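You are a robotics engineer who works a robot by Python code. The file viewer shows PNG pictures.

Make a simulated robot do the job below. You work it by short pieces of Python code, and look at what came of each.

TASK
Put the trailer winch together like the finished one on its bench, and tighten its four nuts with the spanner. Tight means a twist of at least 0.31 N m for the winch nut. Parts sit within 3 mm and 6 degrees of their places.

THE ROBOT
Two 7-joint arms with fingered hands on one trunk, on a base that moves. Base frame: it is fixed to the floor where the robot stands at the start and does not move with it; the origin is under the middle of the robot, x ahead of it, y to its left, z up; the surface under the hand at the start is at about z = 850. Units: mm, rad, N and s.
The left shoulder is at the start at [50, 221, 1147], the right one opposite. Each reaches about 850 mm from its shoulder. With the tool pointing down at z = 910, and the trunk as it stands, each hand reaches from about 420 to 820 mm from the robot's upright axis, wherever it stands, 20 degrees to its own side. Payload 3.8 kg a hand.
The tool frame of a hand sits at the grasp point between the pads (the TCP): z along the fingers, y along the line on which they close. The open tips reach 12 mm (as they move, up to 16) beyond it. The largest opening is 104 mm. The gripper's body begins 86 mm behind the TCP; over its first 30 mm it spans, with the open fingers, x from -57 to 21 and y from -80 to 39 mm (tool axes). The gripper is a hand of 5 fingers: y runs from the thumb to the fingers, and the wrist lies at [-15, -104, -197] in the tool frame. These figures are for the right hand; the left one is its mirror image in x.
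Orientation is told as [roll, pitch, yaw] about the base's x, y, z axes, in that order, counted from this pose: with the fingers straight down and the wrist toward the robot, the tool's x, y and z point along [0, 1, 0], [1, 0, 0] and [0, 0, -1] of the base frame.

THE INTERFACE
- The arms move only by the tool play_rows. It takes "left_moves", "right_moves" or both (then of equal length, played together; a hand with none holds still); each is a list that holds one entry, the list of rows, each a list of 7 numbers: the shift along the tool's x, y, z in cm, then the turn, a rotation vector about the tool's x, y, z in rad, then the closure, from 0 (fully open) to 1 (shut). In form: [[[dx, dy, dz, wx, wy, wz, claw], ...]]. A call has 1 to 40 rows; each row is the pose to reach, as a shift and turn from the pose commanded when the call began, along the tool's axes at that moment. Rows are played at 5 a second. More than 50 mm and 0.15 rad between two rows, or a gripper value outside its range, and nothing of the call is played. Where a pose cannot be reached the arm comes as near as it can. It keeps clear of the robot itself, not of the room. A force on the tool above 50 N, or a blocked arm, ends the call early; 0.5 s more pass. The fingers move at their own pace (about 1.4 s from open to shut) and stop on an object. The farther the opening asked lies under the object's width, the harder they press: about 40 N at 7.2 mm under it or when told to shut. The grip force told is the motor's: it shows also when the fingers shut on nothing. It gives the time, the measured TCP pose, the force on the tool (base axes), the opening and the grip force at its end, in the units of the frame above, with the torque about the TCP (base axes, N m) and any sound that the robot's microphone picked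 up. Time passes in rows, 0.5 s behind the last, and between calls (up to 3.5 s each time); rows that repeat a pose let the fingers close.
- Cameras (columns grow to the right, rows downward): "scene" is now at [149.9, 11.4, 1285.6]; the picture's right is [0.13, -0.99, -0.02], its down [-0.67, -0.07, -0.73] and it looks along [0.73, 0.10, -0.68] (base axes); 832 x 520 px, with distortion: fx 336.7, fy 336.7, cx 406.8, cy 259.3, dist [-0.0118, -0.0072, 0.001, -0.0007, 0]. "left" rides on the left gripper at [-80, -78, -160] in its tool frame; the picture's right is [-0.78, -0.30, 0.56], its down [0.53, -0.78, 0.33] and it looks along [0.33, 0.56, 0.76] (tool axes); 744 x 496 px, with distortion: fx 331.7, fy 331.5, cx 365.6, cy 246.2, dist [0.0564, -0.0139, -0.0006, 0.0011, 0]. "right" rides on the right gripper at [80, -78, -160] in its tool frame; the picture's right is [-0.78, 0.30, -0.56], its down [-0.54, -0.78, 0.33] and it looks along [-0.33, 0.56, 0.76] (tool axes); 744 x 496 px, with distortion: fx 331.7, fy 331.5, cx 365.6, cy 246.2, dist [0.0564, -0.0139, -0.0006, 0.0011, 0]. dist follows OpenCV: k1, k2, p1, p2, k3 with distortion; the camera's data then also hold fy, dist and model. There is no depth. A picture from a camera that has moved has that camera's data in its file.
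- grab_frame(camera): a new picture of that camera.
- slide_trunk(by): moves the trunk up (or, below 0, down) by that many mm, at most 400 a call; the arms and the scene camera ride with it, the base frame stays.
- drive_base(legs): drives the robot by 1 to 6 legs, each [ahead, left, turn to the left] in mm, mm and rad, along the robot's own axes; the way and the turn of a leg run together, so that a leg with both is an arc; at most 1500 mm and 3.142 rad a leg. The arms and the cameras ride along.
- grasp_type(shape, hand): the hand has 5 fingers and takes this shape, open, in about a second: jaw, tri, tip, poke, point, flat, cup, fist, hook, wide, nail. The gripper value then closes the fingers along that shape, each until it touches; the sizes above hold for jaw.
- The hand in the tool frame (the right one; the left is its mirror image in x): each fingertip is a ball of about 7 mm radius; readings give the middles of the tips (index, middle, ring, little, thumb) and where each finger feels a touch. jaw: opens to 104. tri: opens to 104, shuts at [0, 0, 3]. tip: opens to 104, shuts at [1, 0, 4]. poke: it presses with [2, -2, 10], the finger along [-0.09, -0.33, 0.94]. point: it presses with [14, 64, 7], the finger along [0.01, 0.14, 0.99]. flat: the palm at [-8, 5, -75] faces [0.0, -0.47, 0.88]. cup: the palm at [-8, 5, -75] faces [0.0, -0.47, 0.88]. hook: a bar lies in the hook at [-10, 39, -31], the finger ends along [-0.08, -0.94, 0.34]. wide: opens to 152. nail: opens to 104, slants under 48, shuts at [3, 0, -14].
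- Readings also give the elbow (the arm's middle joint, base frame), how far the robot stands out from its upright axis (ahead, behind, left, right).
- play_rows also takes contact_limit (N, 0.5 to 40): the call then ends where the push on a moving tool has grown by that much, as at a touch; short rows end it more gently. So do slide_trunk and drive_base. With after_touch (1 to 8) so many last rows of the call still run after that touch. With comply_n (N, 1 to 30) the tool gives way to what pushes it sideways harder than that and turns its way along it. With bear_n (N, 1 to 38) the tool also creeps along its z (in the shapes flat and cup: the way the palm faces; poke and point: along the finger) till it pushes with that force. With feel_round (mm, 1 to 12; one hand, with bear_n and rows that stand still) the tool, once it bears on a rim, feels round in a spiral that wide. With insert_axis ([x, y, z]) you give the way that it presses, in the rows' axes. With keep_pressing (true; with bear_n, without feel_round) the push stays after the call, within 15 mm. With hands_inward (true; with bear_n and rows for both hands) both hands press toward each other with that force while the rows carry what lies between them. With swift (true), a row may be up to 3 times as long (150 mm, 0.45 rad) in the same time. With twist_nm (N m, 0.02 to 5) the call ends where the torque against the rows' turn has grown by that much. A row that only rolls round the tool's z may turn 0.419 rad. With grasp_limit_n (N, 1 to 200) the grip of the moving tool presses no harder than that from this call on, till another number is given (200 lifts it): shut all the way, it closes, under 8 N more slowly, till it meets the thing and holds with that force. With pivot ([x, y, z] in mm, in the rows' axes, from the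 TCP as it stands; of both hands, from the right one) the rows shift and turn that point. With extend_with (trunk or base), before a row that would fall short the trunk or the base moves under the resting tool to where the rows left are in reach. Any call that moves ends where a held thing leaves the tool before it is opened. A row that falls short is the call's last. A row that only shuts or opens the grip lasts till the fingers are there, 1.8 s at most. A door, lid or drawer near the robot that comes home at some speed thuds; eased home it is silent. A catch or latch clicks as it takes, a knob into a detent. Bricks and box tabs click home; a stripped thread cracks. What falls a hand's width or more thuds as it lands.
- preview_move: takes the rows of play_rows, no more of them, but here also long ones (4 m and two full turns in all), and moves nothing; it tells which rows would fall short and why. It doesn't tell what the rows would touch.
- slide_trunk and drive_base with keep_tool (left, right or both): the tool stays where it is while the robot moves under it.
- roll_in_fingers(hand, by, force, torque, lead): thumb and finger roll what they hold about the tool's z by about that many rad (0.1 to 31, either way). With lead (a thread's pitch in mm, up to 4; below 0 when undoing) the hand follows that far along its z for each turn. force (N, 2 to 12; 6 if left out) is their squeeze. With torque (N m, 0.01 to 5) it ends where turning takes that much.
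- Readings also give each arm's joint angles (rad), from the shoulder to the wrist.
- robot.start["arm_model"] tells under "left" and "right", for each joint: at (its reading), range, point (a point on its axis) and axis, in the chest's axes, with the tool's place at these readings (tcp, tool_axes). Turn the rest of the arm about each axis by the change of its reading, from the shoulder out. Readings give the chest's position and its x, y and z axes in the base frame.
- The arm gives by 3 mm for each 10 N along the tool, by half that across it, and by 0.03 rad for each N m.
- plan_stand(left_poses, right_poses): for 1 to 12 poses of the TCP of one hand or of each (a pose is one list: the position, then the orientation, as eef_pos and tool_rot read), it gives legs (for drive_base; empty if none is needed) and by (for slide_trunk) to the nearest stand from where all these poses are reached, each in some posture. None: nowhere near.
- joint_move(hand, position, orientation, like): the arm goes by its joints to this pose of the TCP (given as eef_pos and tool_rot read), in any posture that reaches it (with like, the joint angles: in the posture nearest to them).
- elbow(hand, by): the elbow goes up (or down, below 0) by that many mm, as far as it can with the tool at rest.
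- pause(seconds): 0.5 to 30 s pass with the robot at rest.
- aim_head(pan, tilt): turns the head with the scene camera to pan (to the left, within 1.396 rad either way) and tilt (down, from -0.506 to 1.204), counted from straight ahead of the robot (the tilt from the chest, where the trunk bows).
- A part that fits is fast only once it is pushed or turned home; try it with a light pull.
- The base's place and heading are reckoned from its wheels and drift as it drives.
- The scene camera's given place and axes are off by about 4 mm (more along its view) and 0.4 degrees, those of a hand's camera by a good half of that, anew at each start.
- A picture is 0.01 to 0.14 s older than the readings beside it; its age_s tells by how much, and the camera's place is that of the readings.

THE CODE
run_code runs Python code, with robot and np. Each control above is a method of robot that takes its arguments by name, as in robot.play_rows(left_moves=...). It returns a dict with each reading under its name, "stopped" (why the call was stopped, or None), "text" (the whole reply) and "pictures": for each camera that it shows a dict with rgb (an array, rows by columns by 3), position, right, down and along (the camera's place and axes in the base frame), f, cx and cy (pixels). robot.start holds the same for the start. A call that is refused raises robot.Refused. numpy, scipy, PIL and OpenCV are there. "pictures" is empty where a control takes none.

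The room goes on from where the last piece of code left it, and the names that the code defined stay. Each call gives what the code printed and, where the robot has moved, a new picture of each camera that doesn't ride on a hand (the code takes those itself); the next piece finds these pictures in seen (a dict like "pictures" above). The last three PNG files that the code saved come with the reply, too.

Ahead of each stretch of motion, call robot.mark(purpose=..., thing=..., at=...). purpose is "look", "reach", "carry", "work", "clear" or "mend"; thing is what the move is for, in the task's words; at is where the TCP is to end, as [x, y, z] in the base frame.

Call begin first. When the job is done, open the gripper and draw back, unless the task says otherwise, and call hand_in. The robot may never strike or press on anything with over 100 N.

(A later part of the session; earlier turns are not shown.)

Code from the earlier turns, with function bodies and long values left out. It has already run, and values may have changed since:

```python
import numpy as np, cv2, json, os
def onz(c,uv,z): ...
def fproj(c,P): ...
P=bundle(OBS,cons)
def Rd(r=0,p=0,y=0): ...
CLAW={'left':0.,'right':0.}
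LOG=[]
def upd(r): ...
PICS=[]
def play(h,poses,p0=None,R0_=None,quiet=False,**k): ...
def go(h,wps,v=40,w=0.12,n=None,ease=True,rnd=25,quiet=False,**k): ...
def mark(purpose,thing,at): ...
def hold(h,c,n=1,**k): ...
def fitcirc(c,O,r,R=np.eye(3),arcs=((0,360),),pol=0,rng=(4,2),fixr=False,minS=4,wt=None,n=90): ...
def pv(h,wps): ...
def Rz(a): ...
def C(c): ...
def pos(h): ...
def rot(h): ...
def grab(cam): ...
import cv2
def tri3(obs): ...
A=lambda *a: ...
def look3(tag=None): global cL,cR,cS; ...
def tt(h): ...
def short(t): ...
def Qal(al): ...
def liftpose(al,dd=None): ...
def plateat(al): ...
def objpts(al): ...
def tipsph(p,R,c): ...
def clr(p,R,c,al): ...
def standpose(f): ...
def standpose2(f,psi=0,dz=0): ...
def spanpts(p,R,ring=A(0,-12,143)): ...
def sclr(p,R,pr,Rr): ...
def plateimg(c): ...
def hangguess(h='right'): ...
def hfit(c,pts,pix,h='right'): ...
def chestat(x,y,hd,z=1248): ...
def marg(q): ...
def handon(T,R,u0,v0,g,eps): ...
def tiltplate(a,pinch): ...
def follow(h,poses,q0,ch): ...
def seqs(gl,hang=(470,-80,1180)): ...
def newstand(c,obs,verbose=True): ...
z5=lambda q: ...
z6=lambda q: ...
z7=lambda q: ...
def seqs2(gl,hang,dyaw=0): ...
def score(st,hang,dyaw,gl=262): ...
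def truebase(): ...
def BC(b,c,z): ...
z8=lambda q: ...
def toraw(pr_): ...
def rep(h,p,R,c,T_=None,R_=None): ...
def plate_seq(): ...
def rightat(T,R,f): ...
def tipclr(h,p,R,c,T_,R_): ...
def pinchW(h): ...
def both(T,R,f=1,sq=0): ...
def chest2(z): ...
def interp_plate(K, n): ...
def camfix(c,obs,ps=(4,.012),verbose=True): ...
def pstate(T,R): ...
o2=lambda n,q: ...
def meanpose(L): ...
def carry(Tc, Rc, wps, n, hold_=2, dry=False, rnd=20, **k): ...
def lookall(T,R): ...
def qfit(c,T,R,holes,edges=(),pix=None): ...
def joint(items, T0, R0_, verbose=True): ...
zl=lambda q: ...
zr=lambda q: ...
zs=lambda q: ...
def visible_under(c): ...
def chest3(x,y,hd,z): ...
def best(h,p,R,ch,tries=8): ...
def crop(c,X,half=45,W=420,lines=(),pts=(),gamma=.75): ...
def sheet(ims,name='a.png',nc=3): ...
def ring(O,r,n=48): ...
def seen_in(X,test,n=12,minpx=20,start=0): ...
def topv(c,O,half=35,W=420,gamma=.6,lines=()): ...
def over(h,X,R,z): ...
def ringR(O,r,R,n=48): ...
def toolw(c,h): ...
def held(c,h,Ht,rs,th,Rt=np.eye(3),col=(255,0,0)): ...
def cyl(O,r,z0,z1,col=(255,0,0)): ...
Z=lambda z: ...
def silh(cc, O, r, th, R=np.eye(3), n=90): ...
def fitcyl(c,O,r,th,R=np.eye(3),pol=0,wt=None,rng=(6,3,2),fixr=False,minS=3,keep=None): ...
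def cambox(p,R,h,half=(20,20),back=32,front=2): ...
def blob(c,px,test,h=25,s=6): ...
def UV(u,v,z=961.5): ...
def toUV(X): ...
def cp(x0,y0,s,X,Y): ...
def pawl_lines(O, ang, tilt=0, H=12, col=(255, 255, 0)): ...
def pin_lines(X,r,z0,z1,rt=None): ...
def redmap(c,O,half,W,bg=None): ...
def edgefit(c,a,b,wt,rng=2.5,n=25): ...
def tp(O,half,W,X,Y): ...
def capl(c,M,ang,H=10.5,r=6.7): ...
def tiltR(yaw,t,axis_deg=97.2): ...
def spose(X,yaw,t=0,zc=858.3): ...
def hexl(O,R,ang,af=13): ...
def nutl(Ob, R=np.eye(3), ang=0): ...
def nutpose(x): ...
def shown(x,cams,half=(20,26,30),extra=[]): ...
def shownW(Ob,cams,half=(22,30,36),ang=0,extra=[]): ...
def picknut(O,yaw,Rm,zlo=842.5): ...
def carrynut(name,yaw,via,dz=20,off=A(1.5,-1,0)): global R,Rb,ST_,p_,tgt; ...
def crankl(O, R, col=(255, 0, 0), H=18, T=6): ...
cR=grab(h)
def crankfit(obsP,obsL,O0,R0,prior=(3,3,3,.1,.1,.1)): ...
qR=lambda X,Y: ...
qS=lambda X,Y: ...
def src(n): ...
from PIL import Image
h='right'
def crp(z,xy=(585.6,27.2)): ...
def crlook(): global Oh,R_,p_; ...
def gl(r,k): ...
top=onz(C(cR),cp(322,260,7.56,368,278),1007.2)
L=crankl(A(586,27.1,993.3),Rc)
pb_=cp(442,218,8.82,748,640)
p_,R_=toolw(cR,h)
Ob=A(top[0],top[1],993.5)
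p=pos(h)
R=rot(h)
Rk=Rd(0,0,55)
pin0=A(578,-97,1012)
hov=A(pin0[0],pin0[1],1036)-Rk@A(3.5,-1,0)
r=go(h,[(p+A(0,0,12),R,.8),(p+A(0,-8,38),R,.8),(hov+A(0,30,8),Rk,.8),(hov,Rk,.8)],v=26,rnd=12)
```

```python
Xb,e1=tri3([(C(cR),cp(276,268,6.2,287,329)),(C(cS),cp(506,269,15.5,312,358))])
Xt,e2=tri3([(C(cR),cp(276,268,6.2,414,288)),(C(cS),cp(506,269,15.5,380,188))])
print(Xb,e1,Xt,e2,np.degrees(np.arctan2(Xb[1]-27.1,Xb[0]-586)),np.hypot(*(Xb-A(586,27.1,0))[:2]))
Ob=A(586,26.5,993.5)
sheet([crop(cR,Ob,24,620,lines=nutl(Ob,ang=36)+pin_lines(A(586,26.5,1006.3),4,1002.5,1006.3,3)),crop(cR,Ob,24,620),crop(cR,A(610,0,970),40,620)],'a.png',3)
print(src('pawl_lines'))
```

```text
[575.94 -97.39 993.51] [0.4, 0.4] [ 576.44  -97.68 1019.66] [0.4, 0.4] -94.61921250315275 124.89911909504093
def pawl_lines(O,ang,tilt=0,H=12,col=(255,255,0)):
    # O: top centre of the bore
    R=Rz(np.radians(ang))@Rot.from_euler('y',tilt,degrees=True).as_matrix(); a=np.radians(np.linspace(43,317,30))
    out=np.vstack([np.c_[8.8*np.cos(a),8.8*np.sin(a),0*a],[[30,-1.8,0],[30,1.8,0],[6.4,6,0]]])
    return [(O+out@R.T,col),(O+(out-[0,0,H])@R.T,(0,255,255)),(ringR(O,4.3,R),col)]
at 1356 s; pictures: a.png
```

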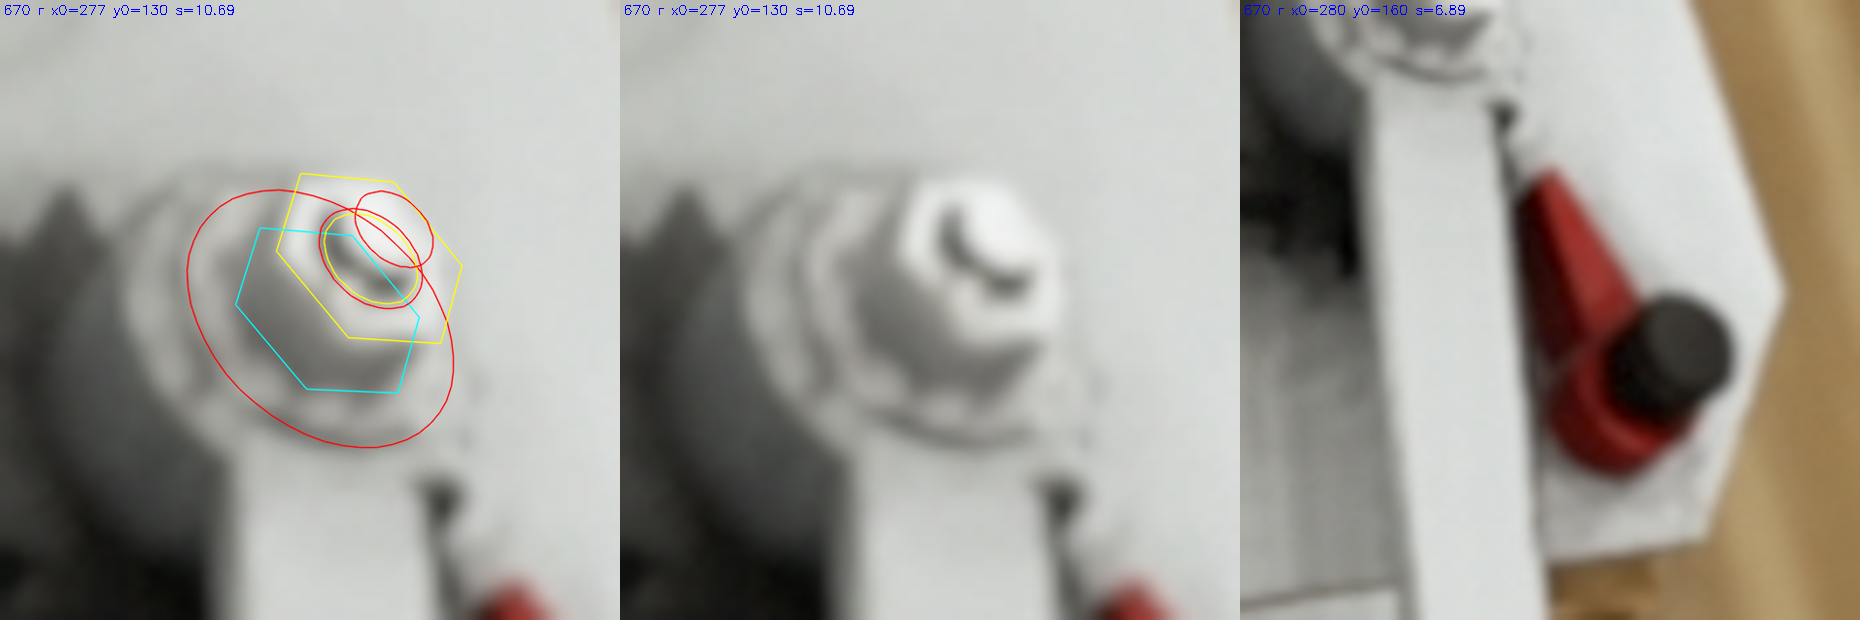

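```python
pin0=A(576.3,-97.6,0); POST=A(586,27.1,0)
tg=pin0-Rk@A(3.3,-1,0); tg[2]=996
r=go(h,[(tg+A(0,0,22),Rk,.8),(tg,Rk,.8)],v=9,contact_limit=3); print(pos(h)-tg)
if r['stopped'] is None:
    r=hold(h,1,7,grasp_limit_n=4); print(tt(h))
```

```text
right t 1358.1 pos [596.3, -86.8, 997.2] rot [ 0.3  0.2 56.1] F [0.9, 1.1, 1.0] T [0.02, 0.03, -0.02] w 21.1 g 0.0 stopped None
   | right joints allow a turn about the tool's z of: [1.222, -3.316]
[-0.34  0.96  1.2 ]
right t 1360.5 pos [598.0, -87.1, 996.7] rot [ 0.3  0.1 56.1] F [-0.1, 1.0, 0.3] T [0.02, -0.02, 0.0] w 3.8 g 3.8 stopped None
   | left_mean force: [-0.11, 0.02, -0.1]
   | right_mean force: [0.1, 0.69, 0.01]
   | right_touch: [[1.3, 2.1, -9.0], -, -, -, [1.7, -6.3, -15.8]]
   | right joints allow a turn about the tool's z of: [1.222, -3.316]
[1.3, 2.1, -9.0] None [1.7, -6.3, -15.8]
at 1361 s; pictures: scene
```

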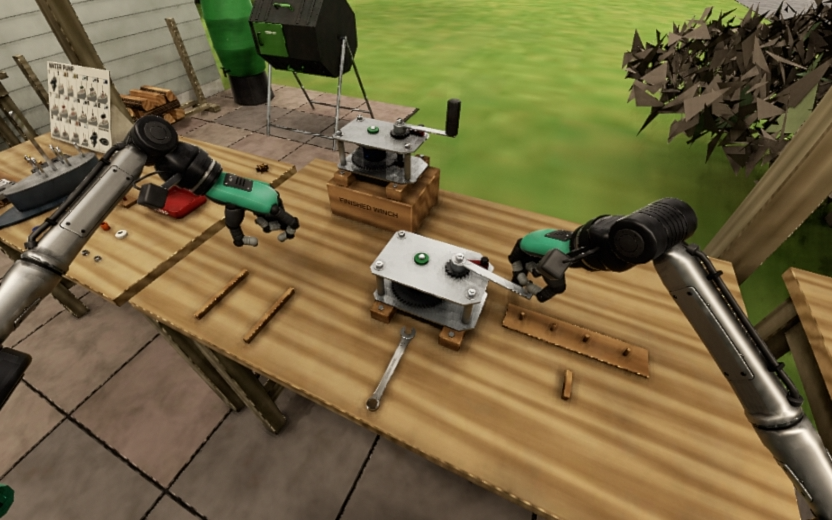

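```python
p=pos(h); R=rot(h)
rows=[]
for a in (.8,2.2,4,6,8,9.8,11.2,12,12.3):
    Z=Rz(np.radians(a)); rows.append((POST+Z@(p-POST),Z@R,1))
mark('work','crank',rows[-1][0])
r=play(h,rows,contact_limit=3); print(tt(h),pos(h)-rows[-1][0])
look3()
Rc=Rz(np.radians(97.4)); L=crankl(A(586,27.1,993.3),Rc)
sheet([crop(cR,A(594,-35,995),90,620,lines=L),crop(cS,A(594,-35,995),90,620,lines=L),crop(cR,Ob,24,620,lines=nutl(Ob,ang=36))],'a.png',3)
```

```text
right t 1362.6 pos [623.8, -85.7, 996.9] rot [ 0.1  0.3 68.1] F [1.2, 0.2, -0.4] T [0.01, -0.05, 0.01] w 3.5 g 4.1 stopped None
   | right_touch: [[1.4, 1.7, -8.9], -, -, -, [1.2, -6.3, -15.4]]
   | right joints allow a turn about the tool's z of: [1.571, -2.967]
[1.4, 1.7, -8.9] None [1.2, -6.3, -15.4] [-0.96 -0.76  0.2 ]
at 1363 s; pictures: scene, a.png
```

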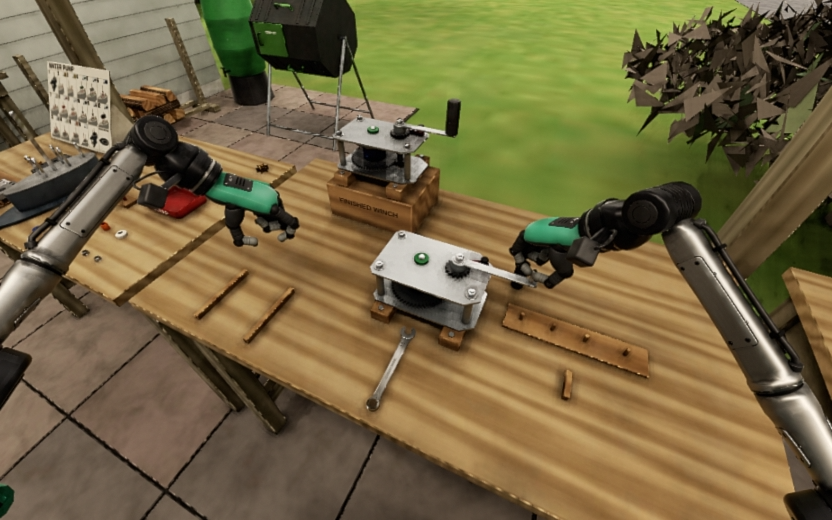

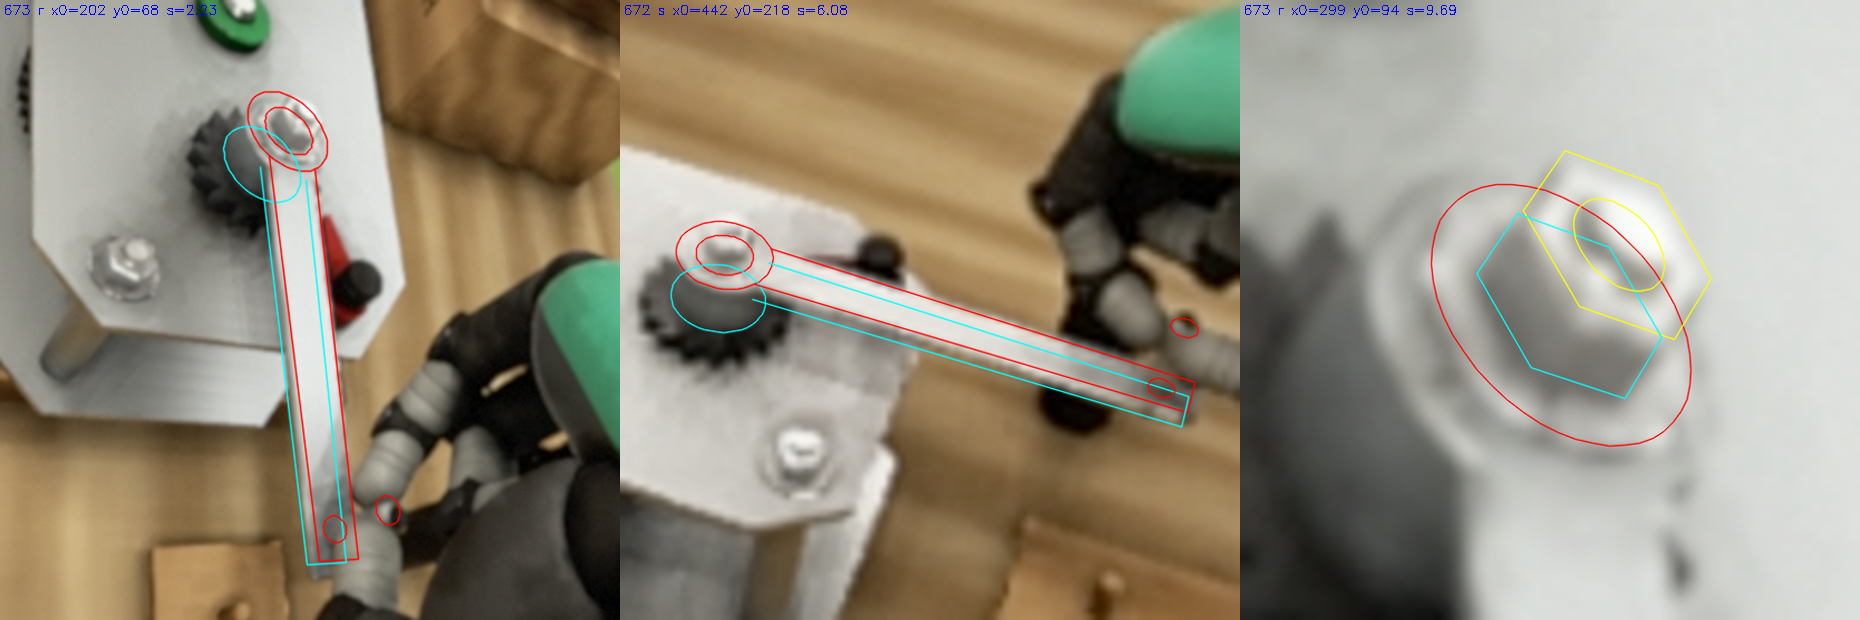

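```python
p=pos(h); R=rot(h)
SC=UV(-161,-22,850); Rs=Rd(0,0,97)
hov=SC-Rs@A(3,-1,0); hov[2]=905
t=short(pv(h,[(p+A(0,0,35),R),(A(520,-70,1030),Rd(0,0,78)),(A(440,20,985),Rd(0,0,92)),(hov,Rs),(hov-A(0,0,62),Rs)])); print(t,hov)
if 'every row' in t:
    mark('clear','crank',p+A(0,0,35))
    r=play(h,[(p,R,.85),(p+A(0,0,3),R,.8),(p+A(0,0,14),R,.8),(p+A(-3,0,30),R,.8)],quiet=True)
    mark('reach','spanner',hov-A(0,0,62))
    r=go(h,[(A(530,-70,1030),Rd(0,0,78),.78),(A(440,20,985),Rd(0,0,92),.76),(hov,Rs,.75)],v=36)
    look3()
    Image.fromarray(cR['rgb']).resize((1488,992),Image.LANCZOS).save('b.png')
    sheet([topv(cR,UV(-239,-22,858),20,620),topv(cR,UV(-165,-22,855),100,620),crop(cS,UV(-165,-22,855),110,620)],'a.png',3)
```

```text
every row is in reach [422.98  56.85 905.  ]
right t 1367.2 pos [435.8, 65.8, 905.0] rot [-0.1 -0.3 98. ] F [0.2, 0.6, 0.0] T [0.01, 0.0, -0.02] w 25.9 g 0.1 stopped None
   | right joints allow a turn about the tool's z of: [1.745, -2.793]
at 1367 s; pictures: scene, b.png, a.png
```

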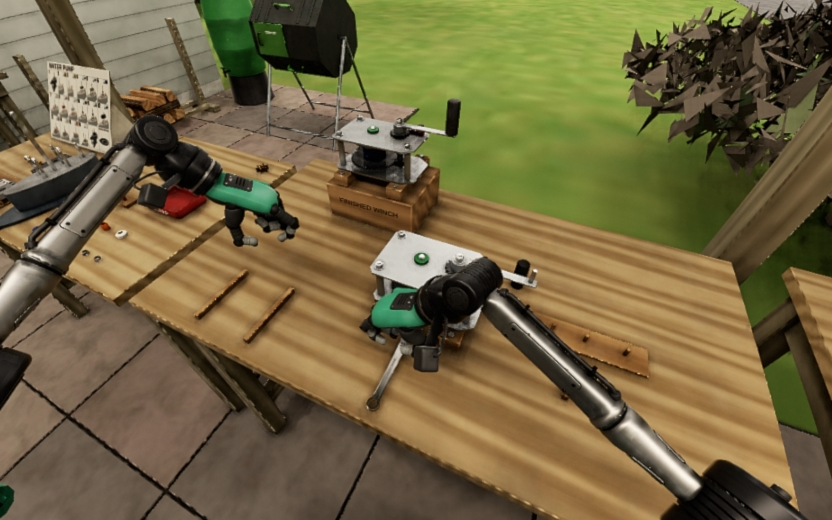

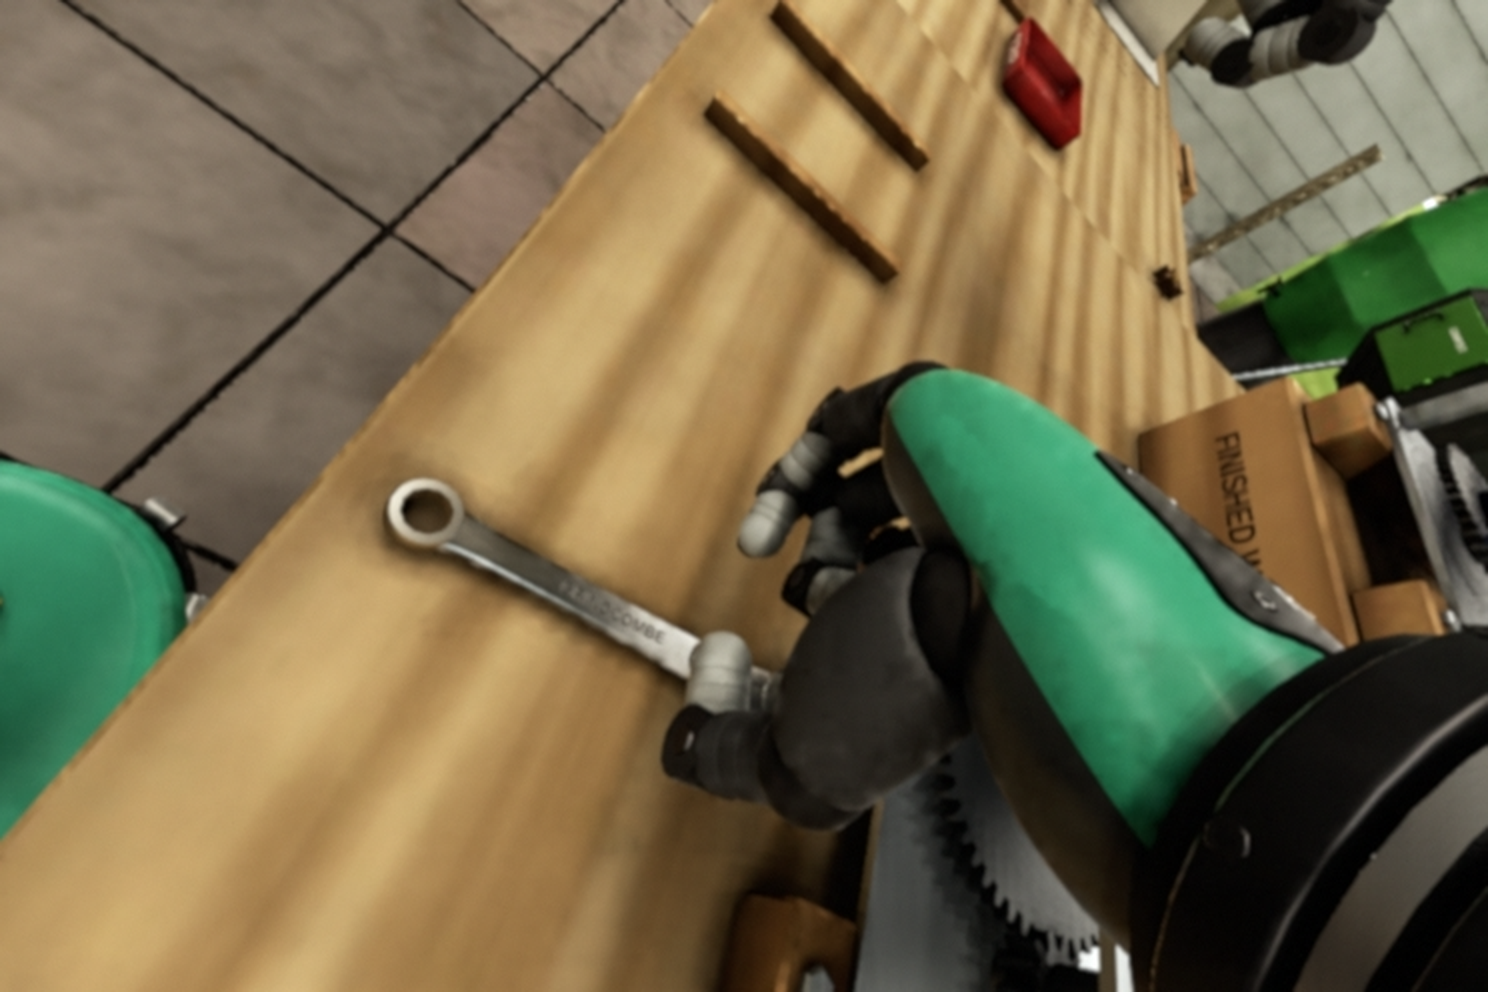

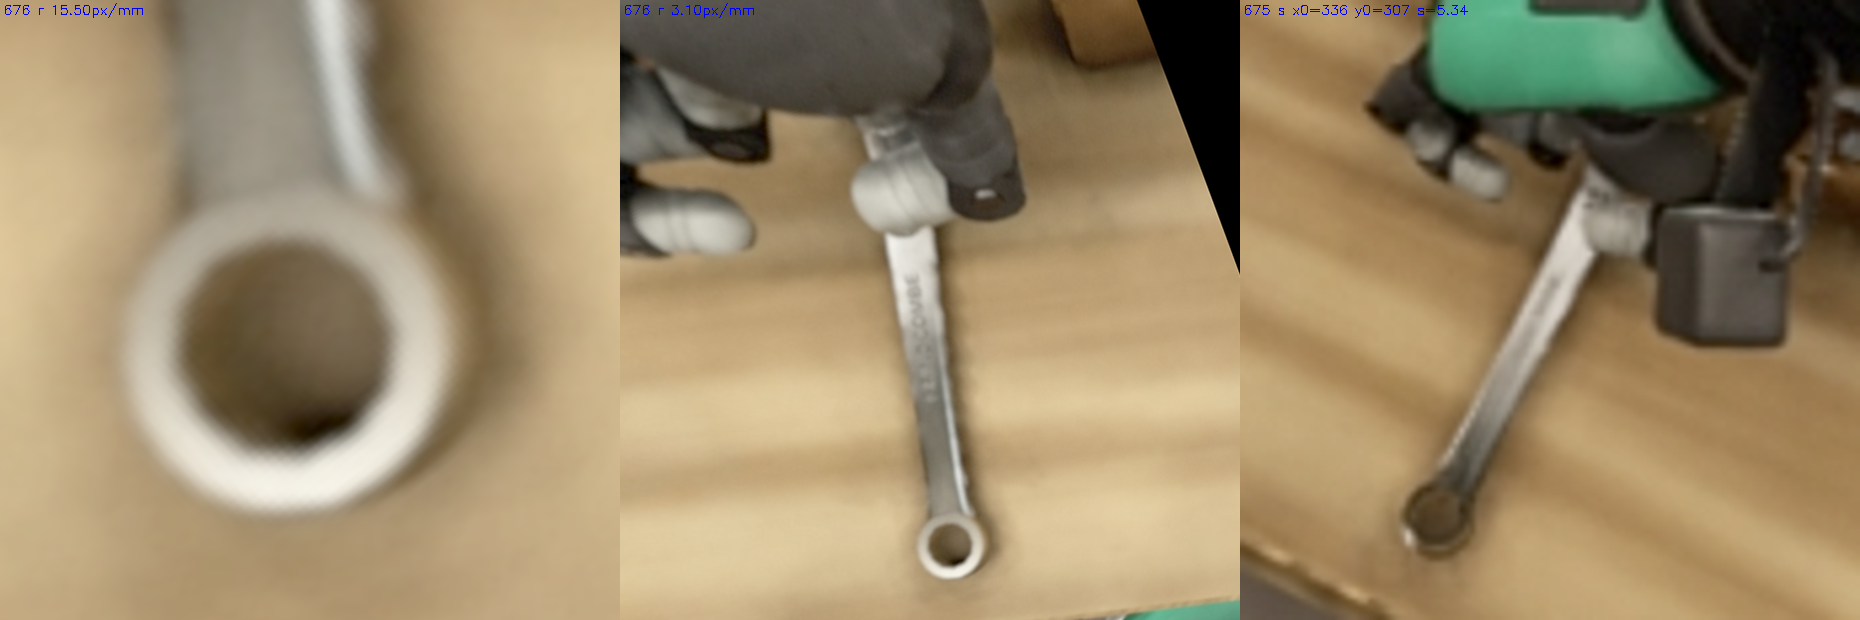

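```python
byid={c.get('id'):c for c in PICS}
OE=UV(-90,-22,856)
cands=[]
for c in PICS[-140:]:
    if c['cam']=='scene': continue
    cc=C(c); v=OE-cc['position']; 
    if v@np.array(cc['along'])<=0: continue
    px=fproj(cc,OE)[0]
    if 30<px[0]<714 and 30<px[1]<466: cands.append((round(np.linalg.norm(v)),c['id'],c['cam'],px.round(),round(np.degrees(np.arccos(-v[2]/np.linalg.norm(v))))))
print(sorted(cands,key=lambda x:x[0])[:30])
sheet([topv(byid[i],OE,25,620) for i in (610,664,670)],'a.png',3)
```

```text
[(265, 596, 'right', array([137., 355.]), 5), (266, 587, 'right', array([138., 356.]), 5), (267, 593, 'right', array([135., 356.]), 5), (268, 590, 'right', array([133., 358.]), 4), (270, 676, 'right', array([397., 363.]), 39), (273, 584, 'right', array([125., 355.]), 4), (289, 581, 'right', array([131., 359.]), 4), (291, 616, 'right', array([ 84., 412.]), 3), (298, 664, 'right', array([132., 327.]), 8), (299, 658, 'right', array([133., 326.]), 8), (301, 667, 'right', array([131., 328.]), 8), (302, 661, 'right', array([132., 329.]), 8), (305, 655, 'right', array([133., 331.]), 8), (314, 578, 'right', array([175., 259.]), 18), (314, 613, 'right', array([ 85., 406.]), 3), (315, 563, 'right', array([241., 462.]), 18), (316, 652, 'right', array([134., 332.]), 8), (343, 619, 'right', array([ 83., 408.]), 2), (350, 604, 'right', array([103., 413.]), 2), (350, 607, 'right', array([103., 413.]), 2), (350, 610, 'right', array([103., 413.]), 2), (364, 673, 'right', array([164., 143.]), 34), (377, 626, 'left', array([449.,  39.]), 55), (377, 629, 'left', array([448.,  40.]), 55), (377, 632, 'left', array([448.,  39.]), 55), (377, 635, 'left', array([448.,  39.]), 55), (377, 638, 'left', array([448.,  40.]), 55), (377, 641, 'left', array([448.,  40.]), 55), (377, 644, 'left', array([448.,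  40.]), 55), (377, 647, 'left', array([448.,  40.]), 55)]
at 1367 s; pictures: a.png
```

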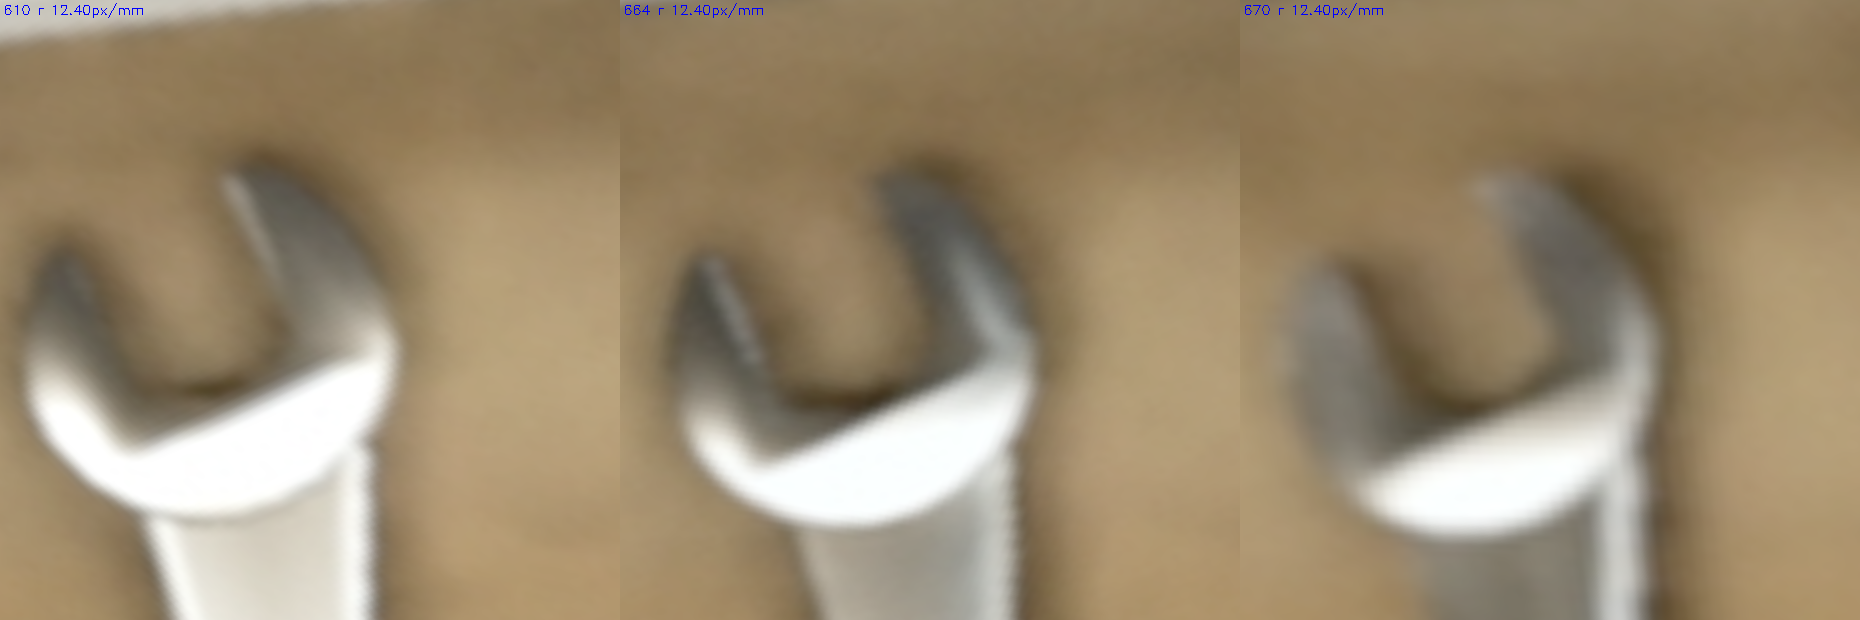

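```python
from scipy.ndimage import map_coordinates
ims=[grab('right') for _ in range(6)]
avg=np.mean([c['rgb'].astype(float) for c in ims],0)
O=UV(-239,-22,858)+A(-2.5,1.4,0)
O,rr,q=fitcirc(ims[0],O,7,pol=1); print(O,rr,q,toUV(O))
O2,r2,q2=fitcirc(ims[0],O,10.5,pol=-1,arcs=((30,330),)); print(O2,r2,q2)
cc=C(ims[0]); th=np.radians(np.arange(0,360,2.5)); rs=np.arange(4.5,9,.05)
g=avg[...,2]
X=O+rs[None,:,None]*np.stack([np.cos(th),np.sin(th),0*th],1)[:,None,:]
px=fproj(cc,X.reshape(-1,3)); I=map_coordinates(g,[px[:,1],px[:,0]],order=3).reshape(len(th),len(rs))
ed=[]
for row in I:
    m=(row[10:20].mean()+row[-12:].mean())/2; k=np.argmax(row[15:]>m)+15; ed.append(rs[k])
ed=np.array(ed); F=np.fft.rfft(ed)/len(ed)*2
print(ed.mean(),np.abs(F[:26]).round(3))
print(np.degrees(-np.angle(F[12]))/12,np.degrees(-np.angle(F[6]))/6)
c2=dict(ims[0]); c2['rgb']=np.clip(avg+2.0*(avg-cv2.GaussianBlur(avg,(0,0),1.2)),0,255).astype(np.uint8)
sheet([topv(c2,O,14,620),cv2.cvtColor(cv2.resize(np.clip(I.T,0,255).astype(np.uint8),(620,620)),cv2.COLOR_GRAY2RGB)],'a.png',2)
```

```text
[340.33  47.34 858.  ] 7.040883022264005 (90, 90, 0.16) [-241.19  -20.09  858.  ]
[340.28  47.16 858.  ] 10.323860381554125 (75, 71, 0.14)
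7.08263888888888 [14.16  0.05  0.01  0.01  0.01  0.02  0.02  0.02  0.02  0.01  0.01  0.01  0.06  0.01  0.01  0.    0.    0.01  0.    0.01  0.01  0.    0.    0.01  0.    0.  ]
9.205910523711081 -17.392969285293955
at 1367 s; pictures: a.png
```

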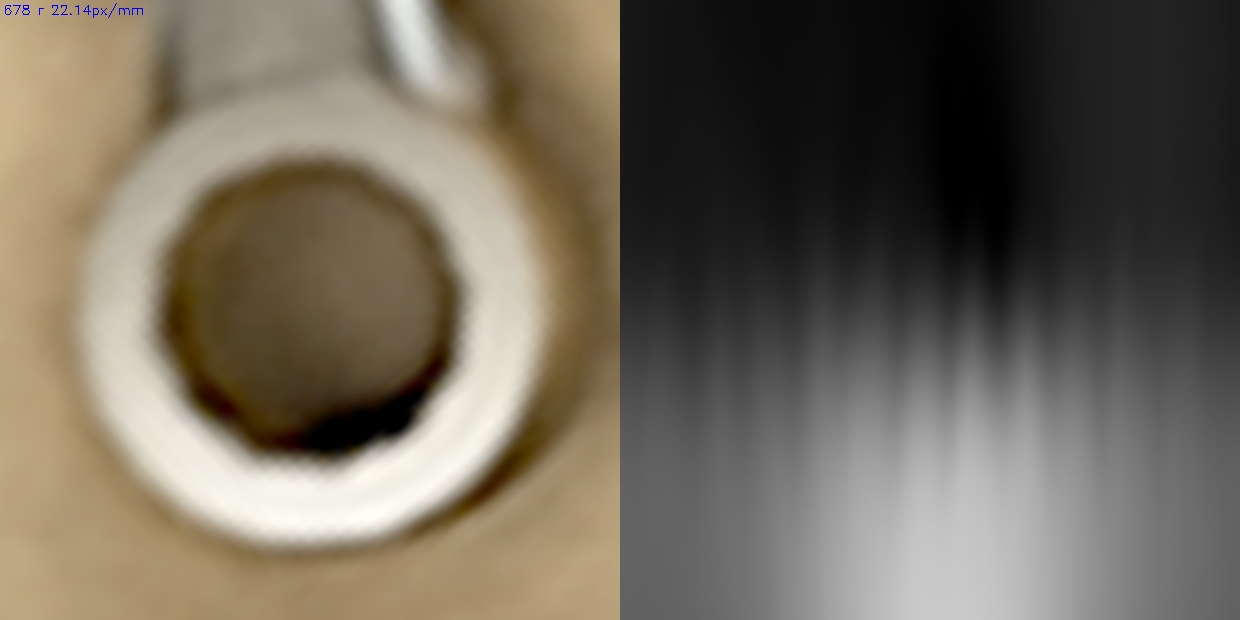

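```python
for r in LOG:
    t=gl(r,'time')
    for hh in ('left','right'):
        tc=gl(r,hh+'_touch')
        if t and t<1230 and tc and 'nail' in str(gl(r,hh+'_shape')) and 8<r[hh+'_gripper_width']<16 and r[hh+'_gripper_force']>6 and r[hh+'_eef_pos'][2]<1000:
            print(t,hh,r[hh+'_eef_pos'],np.degrees(r[hh+'_tool_rot']).round(0),'w',r[hh+'_gripper_width'],'g',r[hh+'_gripper_force'],tc[0],tc[4])
def spl(J0,R,col=(255,0,0),zt=6,gap=6.8,Ls=151.5):
    # J0: nut centre in the jaw, at the spanner's underside; R[:,0]: shank toward the open end
    Rj=R@Rz(np.radians(15)); z=R[:,2]*zt
    jaw=np.array([[9,gap,0],[-4,gap,0],[-7.5,0,0],[-4,-gap,0],[9,-gap,0]])
    sh=np.array([[-12,8,0],[-Ls+10,5,0],[-Ls+10,-5,0],[-12,-8,0]])
    return [(J0+z+jaw@Rj.T,col),(J0+R[:,2]*5+sh@R.T,(255,255,0)),(ringR(J0-Ls*R[:,0]+8*R[:,2],10.3,R),col),(ringR(J0-Ls*R[:,0]+8*R[:,2],7.05,R),col)]
RING=A(340.3,47.3,850); J0=OE+A(0.3,9.0,0); J0[2]=850
sd=np.degrees(np.arctan2(*(J0-RING)[[1,0]])); print(J0,sd,np.linalg.norm(J0-RING))
L=spl(J0,Rz(np.radians(sd)),Ls=np.linalg.norm(J0-RING))
sheet([topv(byid[i],A(J0[0],J0[1],856),25,620,lines=L) for i in (610,596,664)]+[topv(ims[0],A(410,57,855),85,620,lines=L),topv(byid[670],A(440,60,855),85,620,lines=L),topv(byid[664],A(440,60,855),85,620,lines=L)],'a.png',3)
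```

```text
857.0 right [397.7, -170.7, 843.7] [ -0.   0. 109.] w 12.3 g 7.3 [2.3, 9.0, -9.7] [3.8, -10.4, -13.3]
864.2 right [637.3, -2.4, 953.7] [ 0. -0. 27.] w 12.2 g 7.2 [2.0, 7.9, -11.8] [1.3, -10.3, -13.6]
865.4 right [639.4, -4.2, 953.8] [ 0. -0. 16.] w 12.2 g 6.4 [2.3, 8.4, -12.2] [2.4, -10.5, -13.9]
875.7 right [480.1, -228.8, 843.3] [ 0. -0. 79.] w 11.0 g 7.2 [4.0, 8.0, -12.5] [3.2, -8.1, -14.9]
879.5 right [637.2, -5.1, 996.6] [-0. -0. 21.] w 10.4 g 7.1 [3.2, 6.9, -14.7] [3.9, -8.1, -15.6]
882.2 right [637.8, -3.0, 964.3] [-0. -0. 21.] w 10.5 g 6.7 [3.4, 6.7, -13.6] [3.7, -8.2, -15.4]
900.7 left [376.6, 57.6, 843.8] [ 0. -0. -4.] w 14.3 g 10.6 [-0.1, 9.5, -9.9] [-1.0, -9.6, -11.7]
905.1 left [373.2, 65.9, 843.6] [ -0.  -0. -82.] w 14.1 g 10.1 [0.2, 8.5, -10.0] [-0.5, -10.8, -12.6]
907.2 left [391.8, 78.0, 850.1] [ 32.   0. -82.] w 13.3 g 10.6 [-0.7, 8.9, -9.7] [-1.0, -10.5, -12.0]
913.0 left [508.8, 90.9, 850.4] [ 43.  -0. -83.] w 13.7 g 9.8 [-1.3, 8.2, -11.7] [-2.1, -10.7, -12.1]
915.7 left [535.3, 76.0, 859.8] [ 43.   0. -78.] w 13.6 g 9.9 [-1.0, 8.3, -12.0] [-3.7, -10.3, -12.2]
919.0 left [362.8, 53.8, 846.0] [ 10.  -0. -83.] w 13.6 g 9.7 [-1.5, 8.3, -10.8] [-1.9, -10.0, -11.5]
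927.9 right [618.4, -200.5, 849.8] [-0. -0. 61.] w 8.7 g 7.6 [3.5, 6.1, -8.5] [4.5, -9.7, -7.8]
[490.87  73.39 850.  ] 9.831792208467352 152.81130158562158
at 1367 s; pictures: a.png
```

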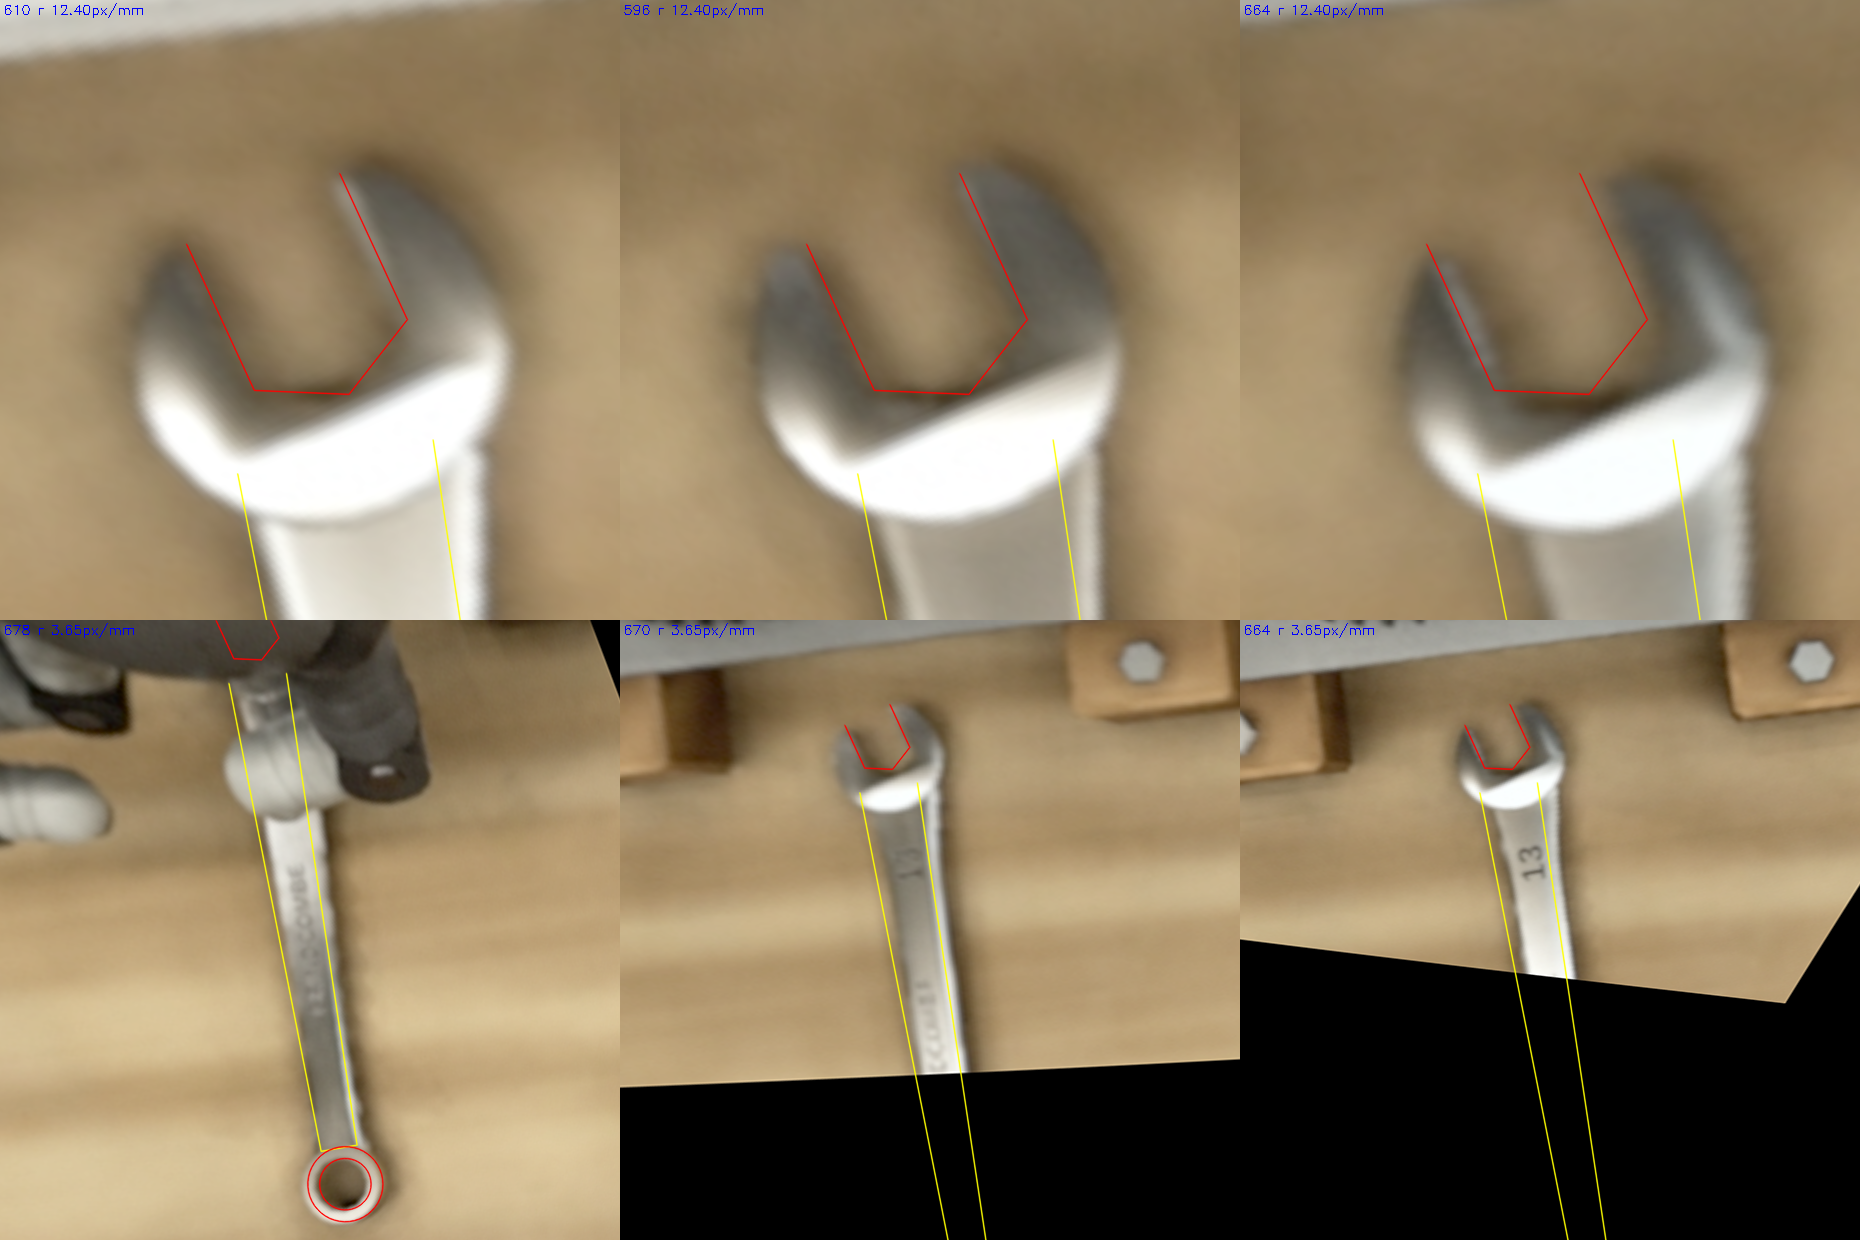

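```python
cands=[]
for c in PICS:
    if c['cam']=='scene' or c.get('id',0)<480: continue
    cc=C(c); ok=True
    for X in (A(495,72,856),A(335,47,856)):
        v=X-cc['position']; px=fproj(cc,X)[0]
        if v@np.array(cc['along'])<=0.4*np.linalg.norm(v) or not(10<px[0]<734 and 10<px[1]<486): ok=False
    if ok:
        v=A(415,60,856)-cc['position']; cands.append((round(np.linalg.norm(v)),c['id'],c['cam'][0],round(np.degrees(np.arccos(-v[2]/np.linalg.norm(v)))),c.get('time')))
print(sorted(cands)[:60])
```

```text
[(215, 514, 'l', 48, None), (215, 517, 'l', 48, None), (225, 520, 'l', 68, None), (237, 511, 'l', 42, None), (238, 676, 'r', 28, None), (238, 678, 'r', 28, None), (238, 679, 'r', 28, None), (238, 680, 'r', 28, None), (238, 681, 'r', 28, None), (238, 682, 'r', 28, None), (238, 683, 'r', 28, None), (417, 529, 'l', 42, None), (417, 535, 'l', 42, None), (417, 538, 'l', 42, None), (417, 541, 'l', 42, None), (417, 544, 'l', 42, None), (417, 547, 'l', 42, None), (417, 550, 'l', 42, None), (417, 553, 'l', 42, None), (417, 556, 'l', 42, None), (417, 564, 'l', 42, None), (417, 567, 'l', 42, None), (417, 570, 'l', 42, None), (417, 573, 'l', 42, None), (417, 579, 'l', 42, None), (417, 582, 'l', 42, None), (417, 585, 'l', 42, None), (417, 588, 'l', 42, None), (417, 591, 'l', 42, None), (417, 594, 'l', 42, None), (417, 597, 'l', 42, None), (417, 600, 'l', 42, None), (417, 605, 'l', 42, None), (417, 608, 'l', 42, None), (417, 611, 'l', 42, None), (417, 614, 'l', 42, None), (417, 617, 'l', 42, None), (417, 620, 'l', 42, None), (417, 653, 'l', 42, None), (417, 656, 'l', 42, None), (417, 662, 'l', 42, None), (417, 665, 'l', 42, None), (417, 668, 'l', 42, None), (417, 674, 'l', 42, None), (417, 677, 'l', 42, None), (418, 659, 'l', 42, None), (418, 671, 'l', 42, None)]
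at 1367 s; pictures: none, as the robot has not moved
```

```python
NP={k:A(P[k+'_top'][0],P[k+'_top'][1],970.5) for k in ('FL','BL','FR')}; NP['PO']=A(586,26.7,1002.5)
print(NP)
def cl(X,n=4):
    o=[]
    for c in PICS:
        if c['cam']!='right' or c.get('id',0)<600: continue
        cc=C(c); v=X-cc['position']; px=fproj(cc,X)[0]
        if v@np.array(cc['along'])>0.4*np.linalg.norm(v) and 25<px[0]<719 and 25<px[1]<471: o.append((round(np.linalg.norm(v)),c['id'],round(np.degrees(np.arccos(-v[2]/np.linalg.norm(v))))))
    return sorted(o)
for k in NP: print(k,cl(NP[k])[:14])
sheet([topv(byid[i],NP[k],15,460) for k,ii in (('FL',(664,667,670)),('BL',(625,622,634)),('FR',(616,664,673))) for i in ii],'a.png',3)
```

```text
{'FL': array([521.06, 156.02, 970.5 ]), 'BL': array([616.55, 168.17, 970.5 ]), 'FR': array([549.3 , -17.06, 970.5 ]), 'PO': array([ 586. ,   26.7, 1002.5])}
FL [(228, 664, 38), (229, 658, 37), (230, 661, 37), (230, 667, 37), (232, 655, 36), (242, 652, 35), (272, 676, 70), (272, 678, 70), (272, 679, 70), (272, 680, 70), (272, 681, 70), (272, 682, 70), (272, 683, 70)]
BL [(143, 625, 48), (148, 649, 41), (156, 634, 56), (183, 622, 36), (230, 616, 40), (248, 613, 37), (270, 664, 48), (272, 619, 33), (272, 658, 48), (272, 661, 47), (272, 667, 48), (274, 655, 47), (280, 604, 33), (280, 607, 33)]
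FR [(199, 664, 25), (201, 658, 25), (202, 667, 25), (203, 661, 25), (205, 616, 31), (207, 655, 25), (217, 652, 24), (225, 613, 28), (229, 673, 35), (251, 619, 25), (254, 604, 22), (254, 607, 22), (254, 610, 22), (259, 670, 30)]
PO [(175, 616, 34), (185, 664, 37), (187, 658, 37), (187, 667, 36), (188, 661, 36), (191, 655, 35), (194, 613, 30), (201, 652, 34), (220, 619, 27), (223, 604, 24), (223, 607, 24), (223, 610, 24), (242, 673, 50), (267, 670, 44)]
at 1367 s; pictures: a.png
```

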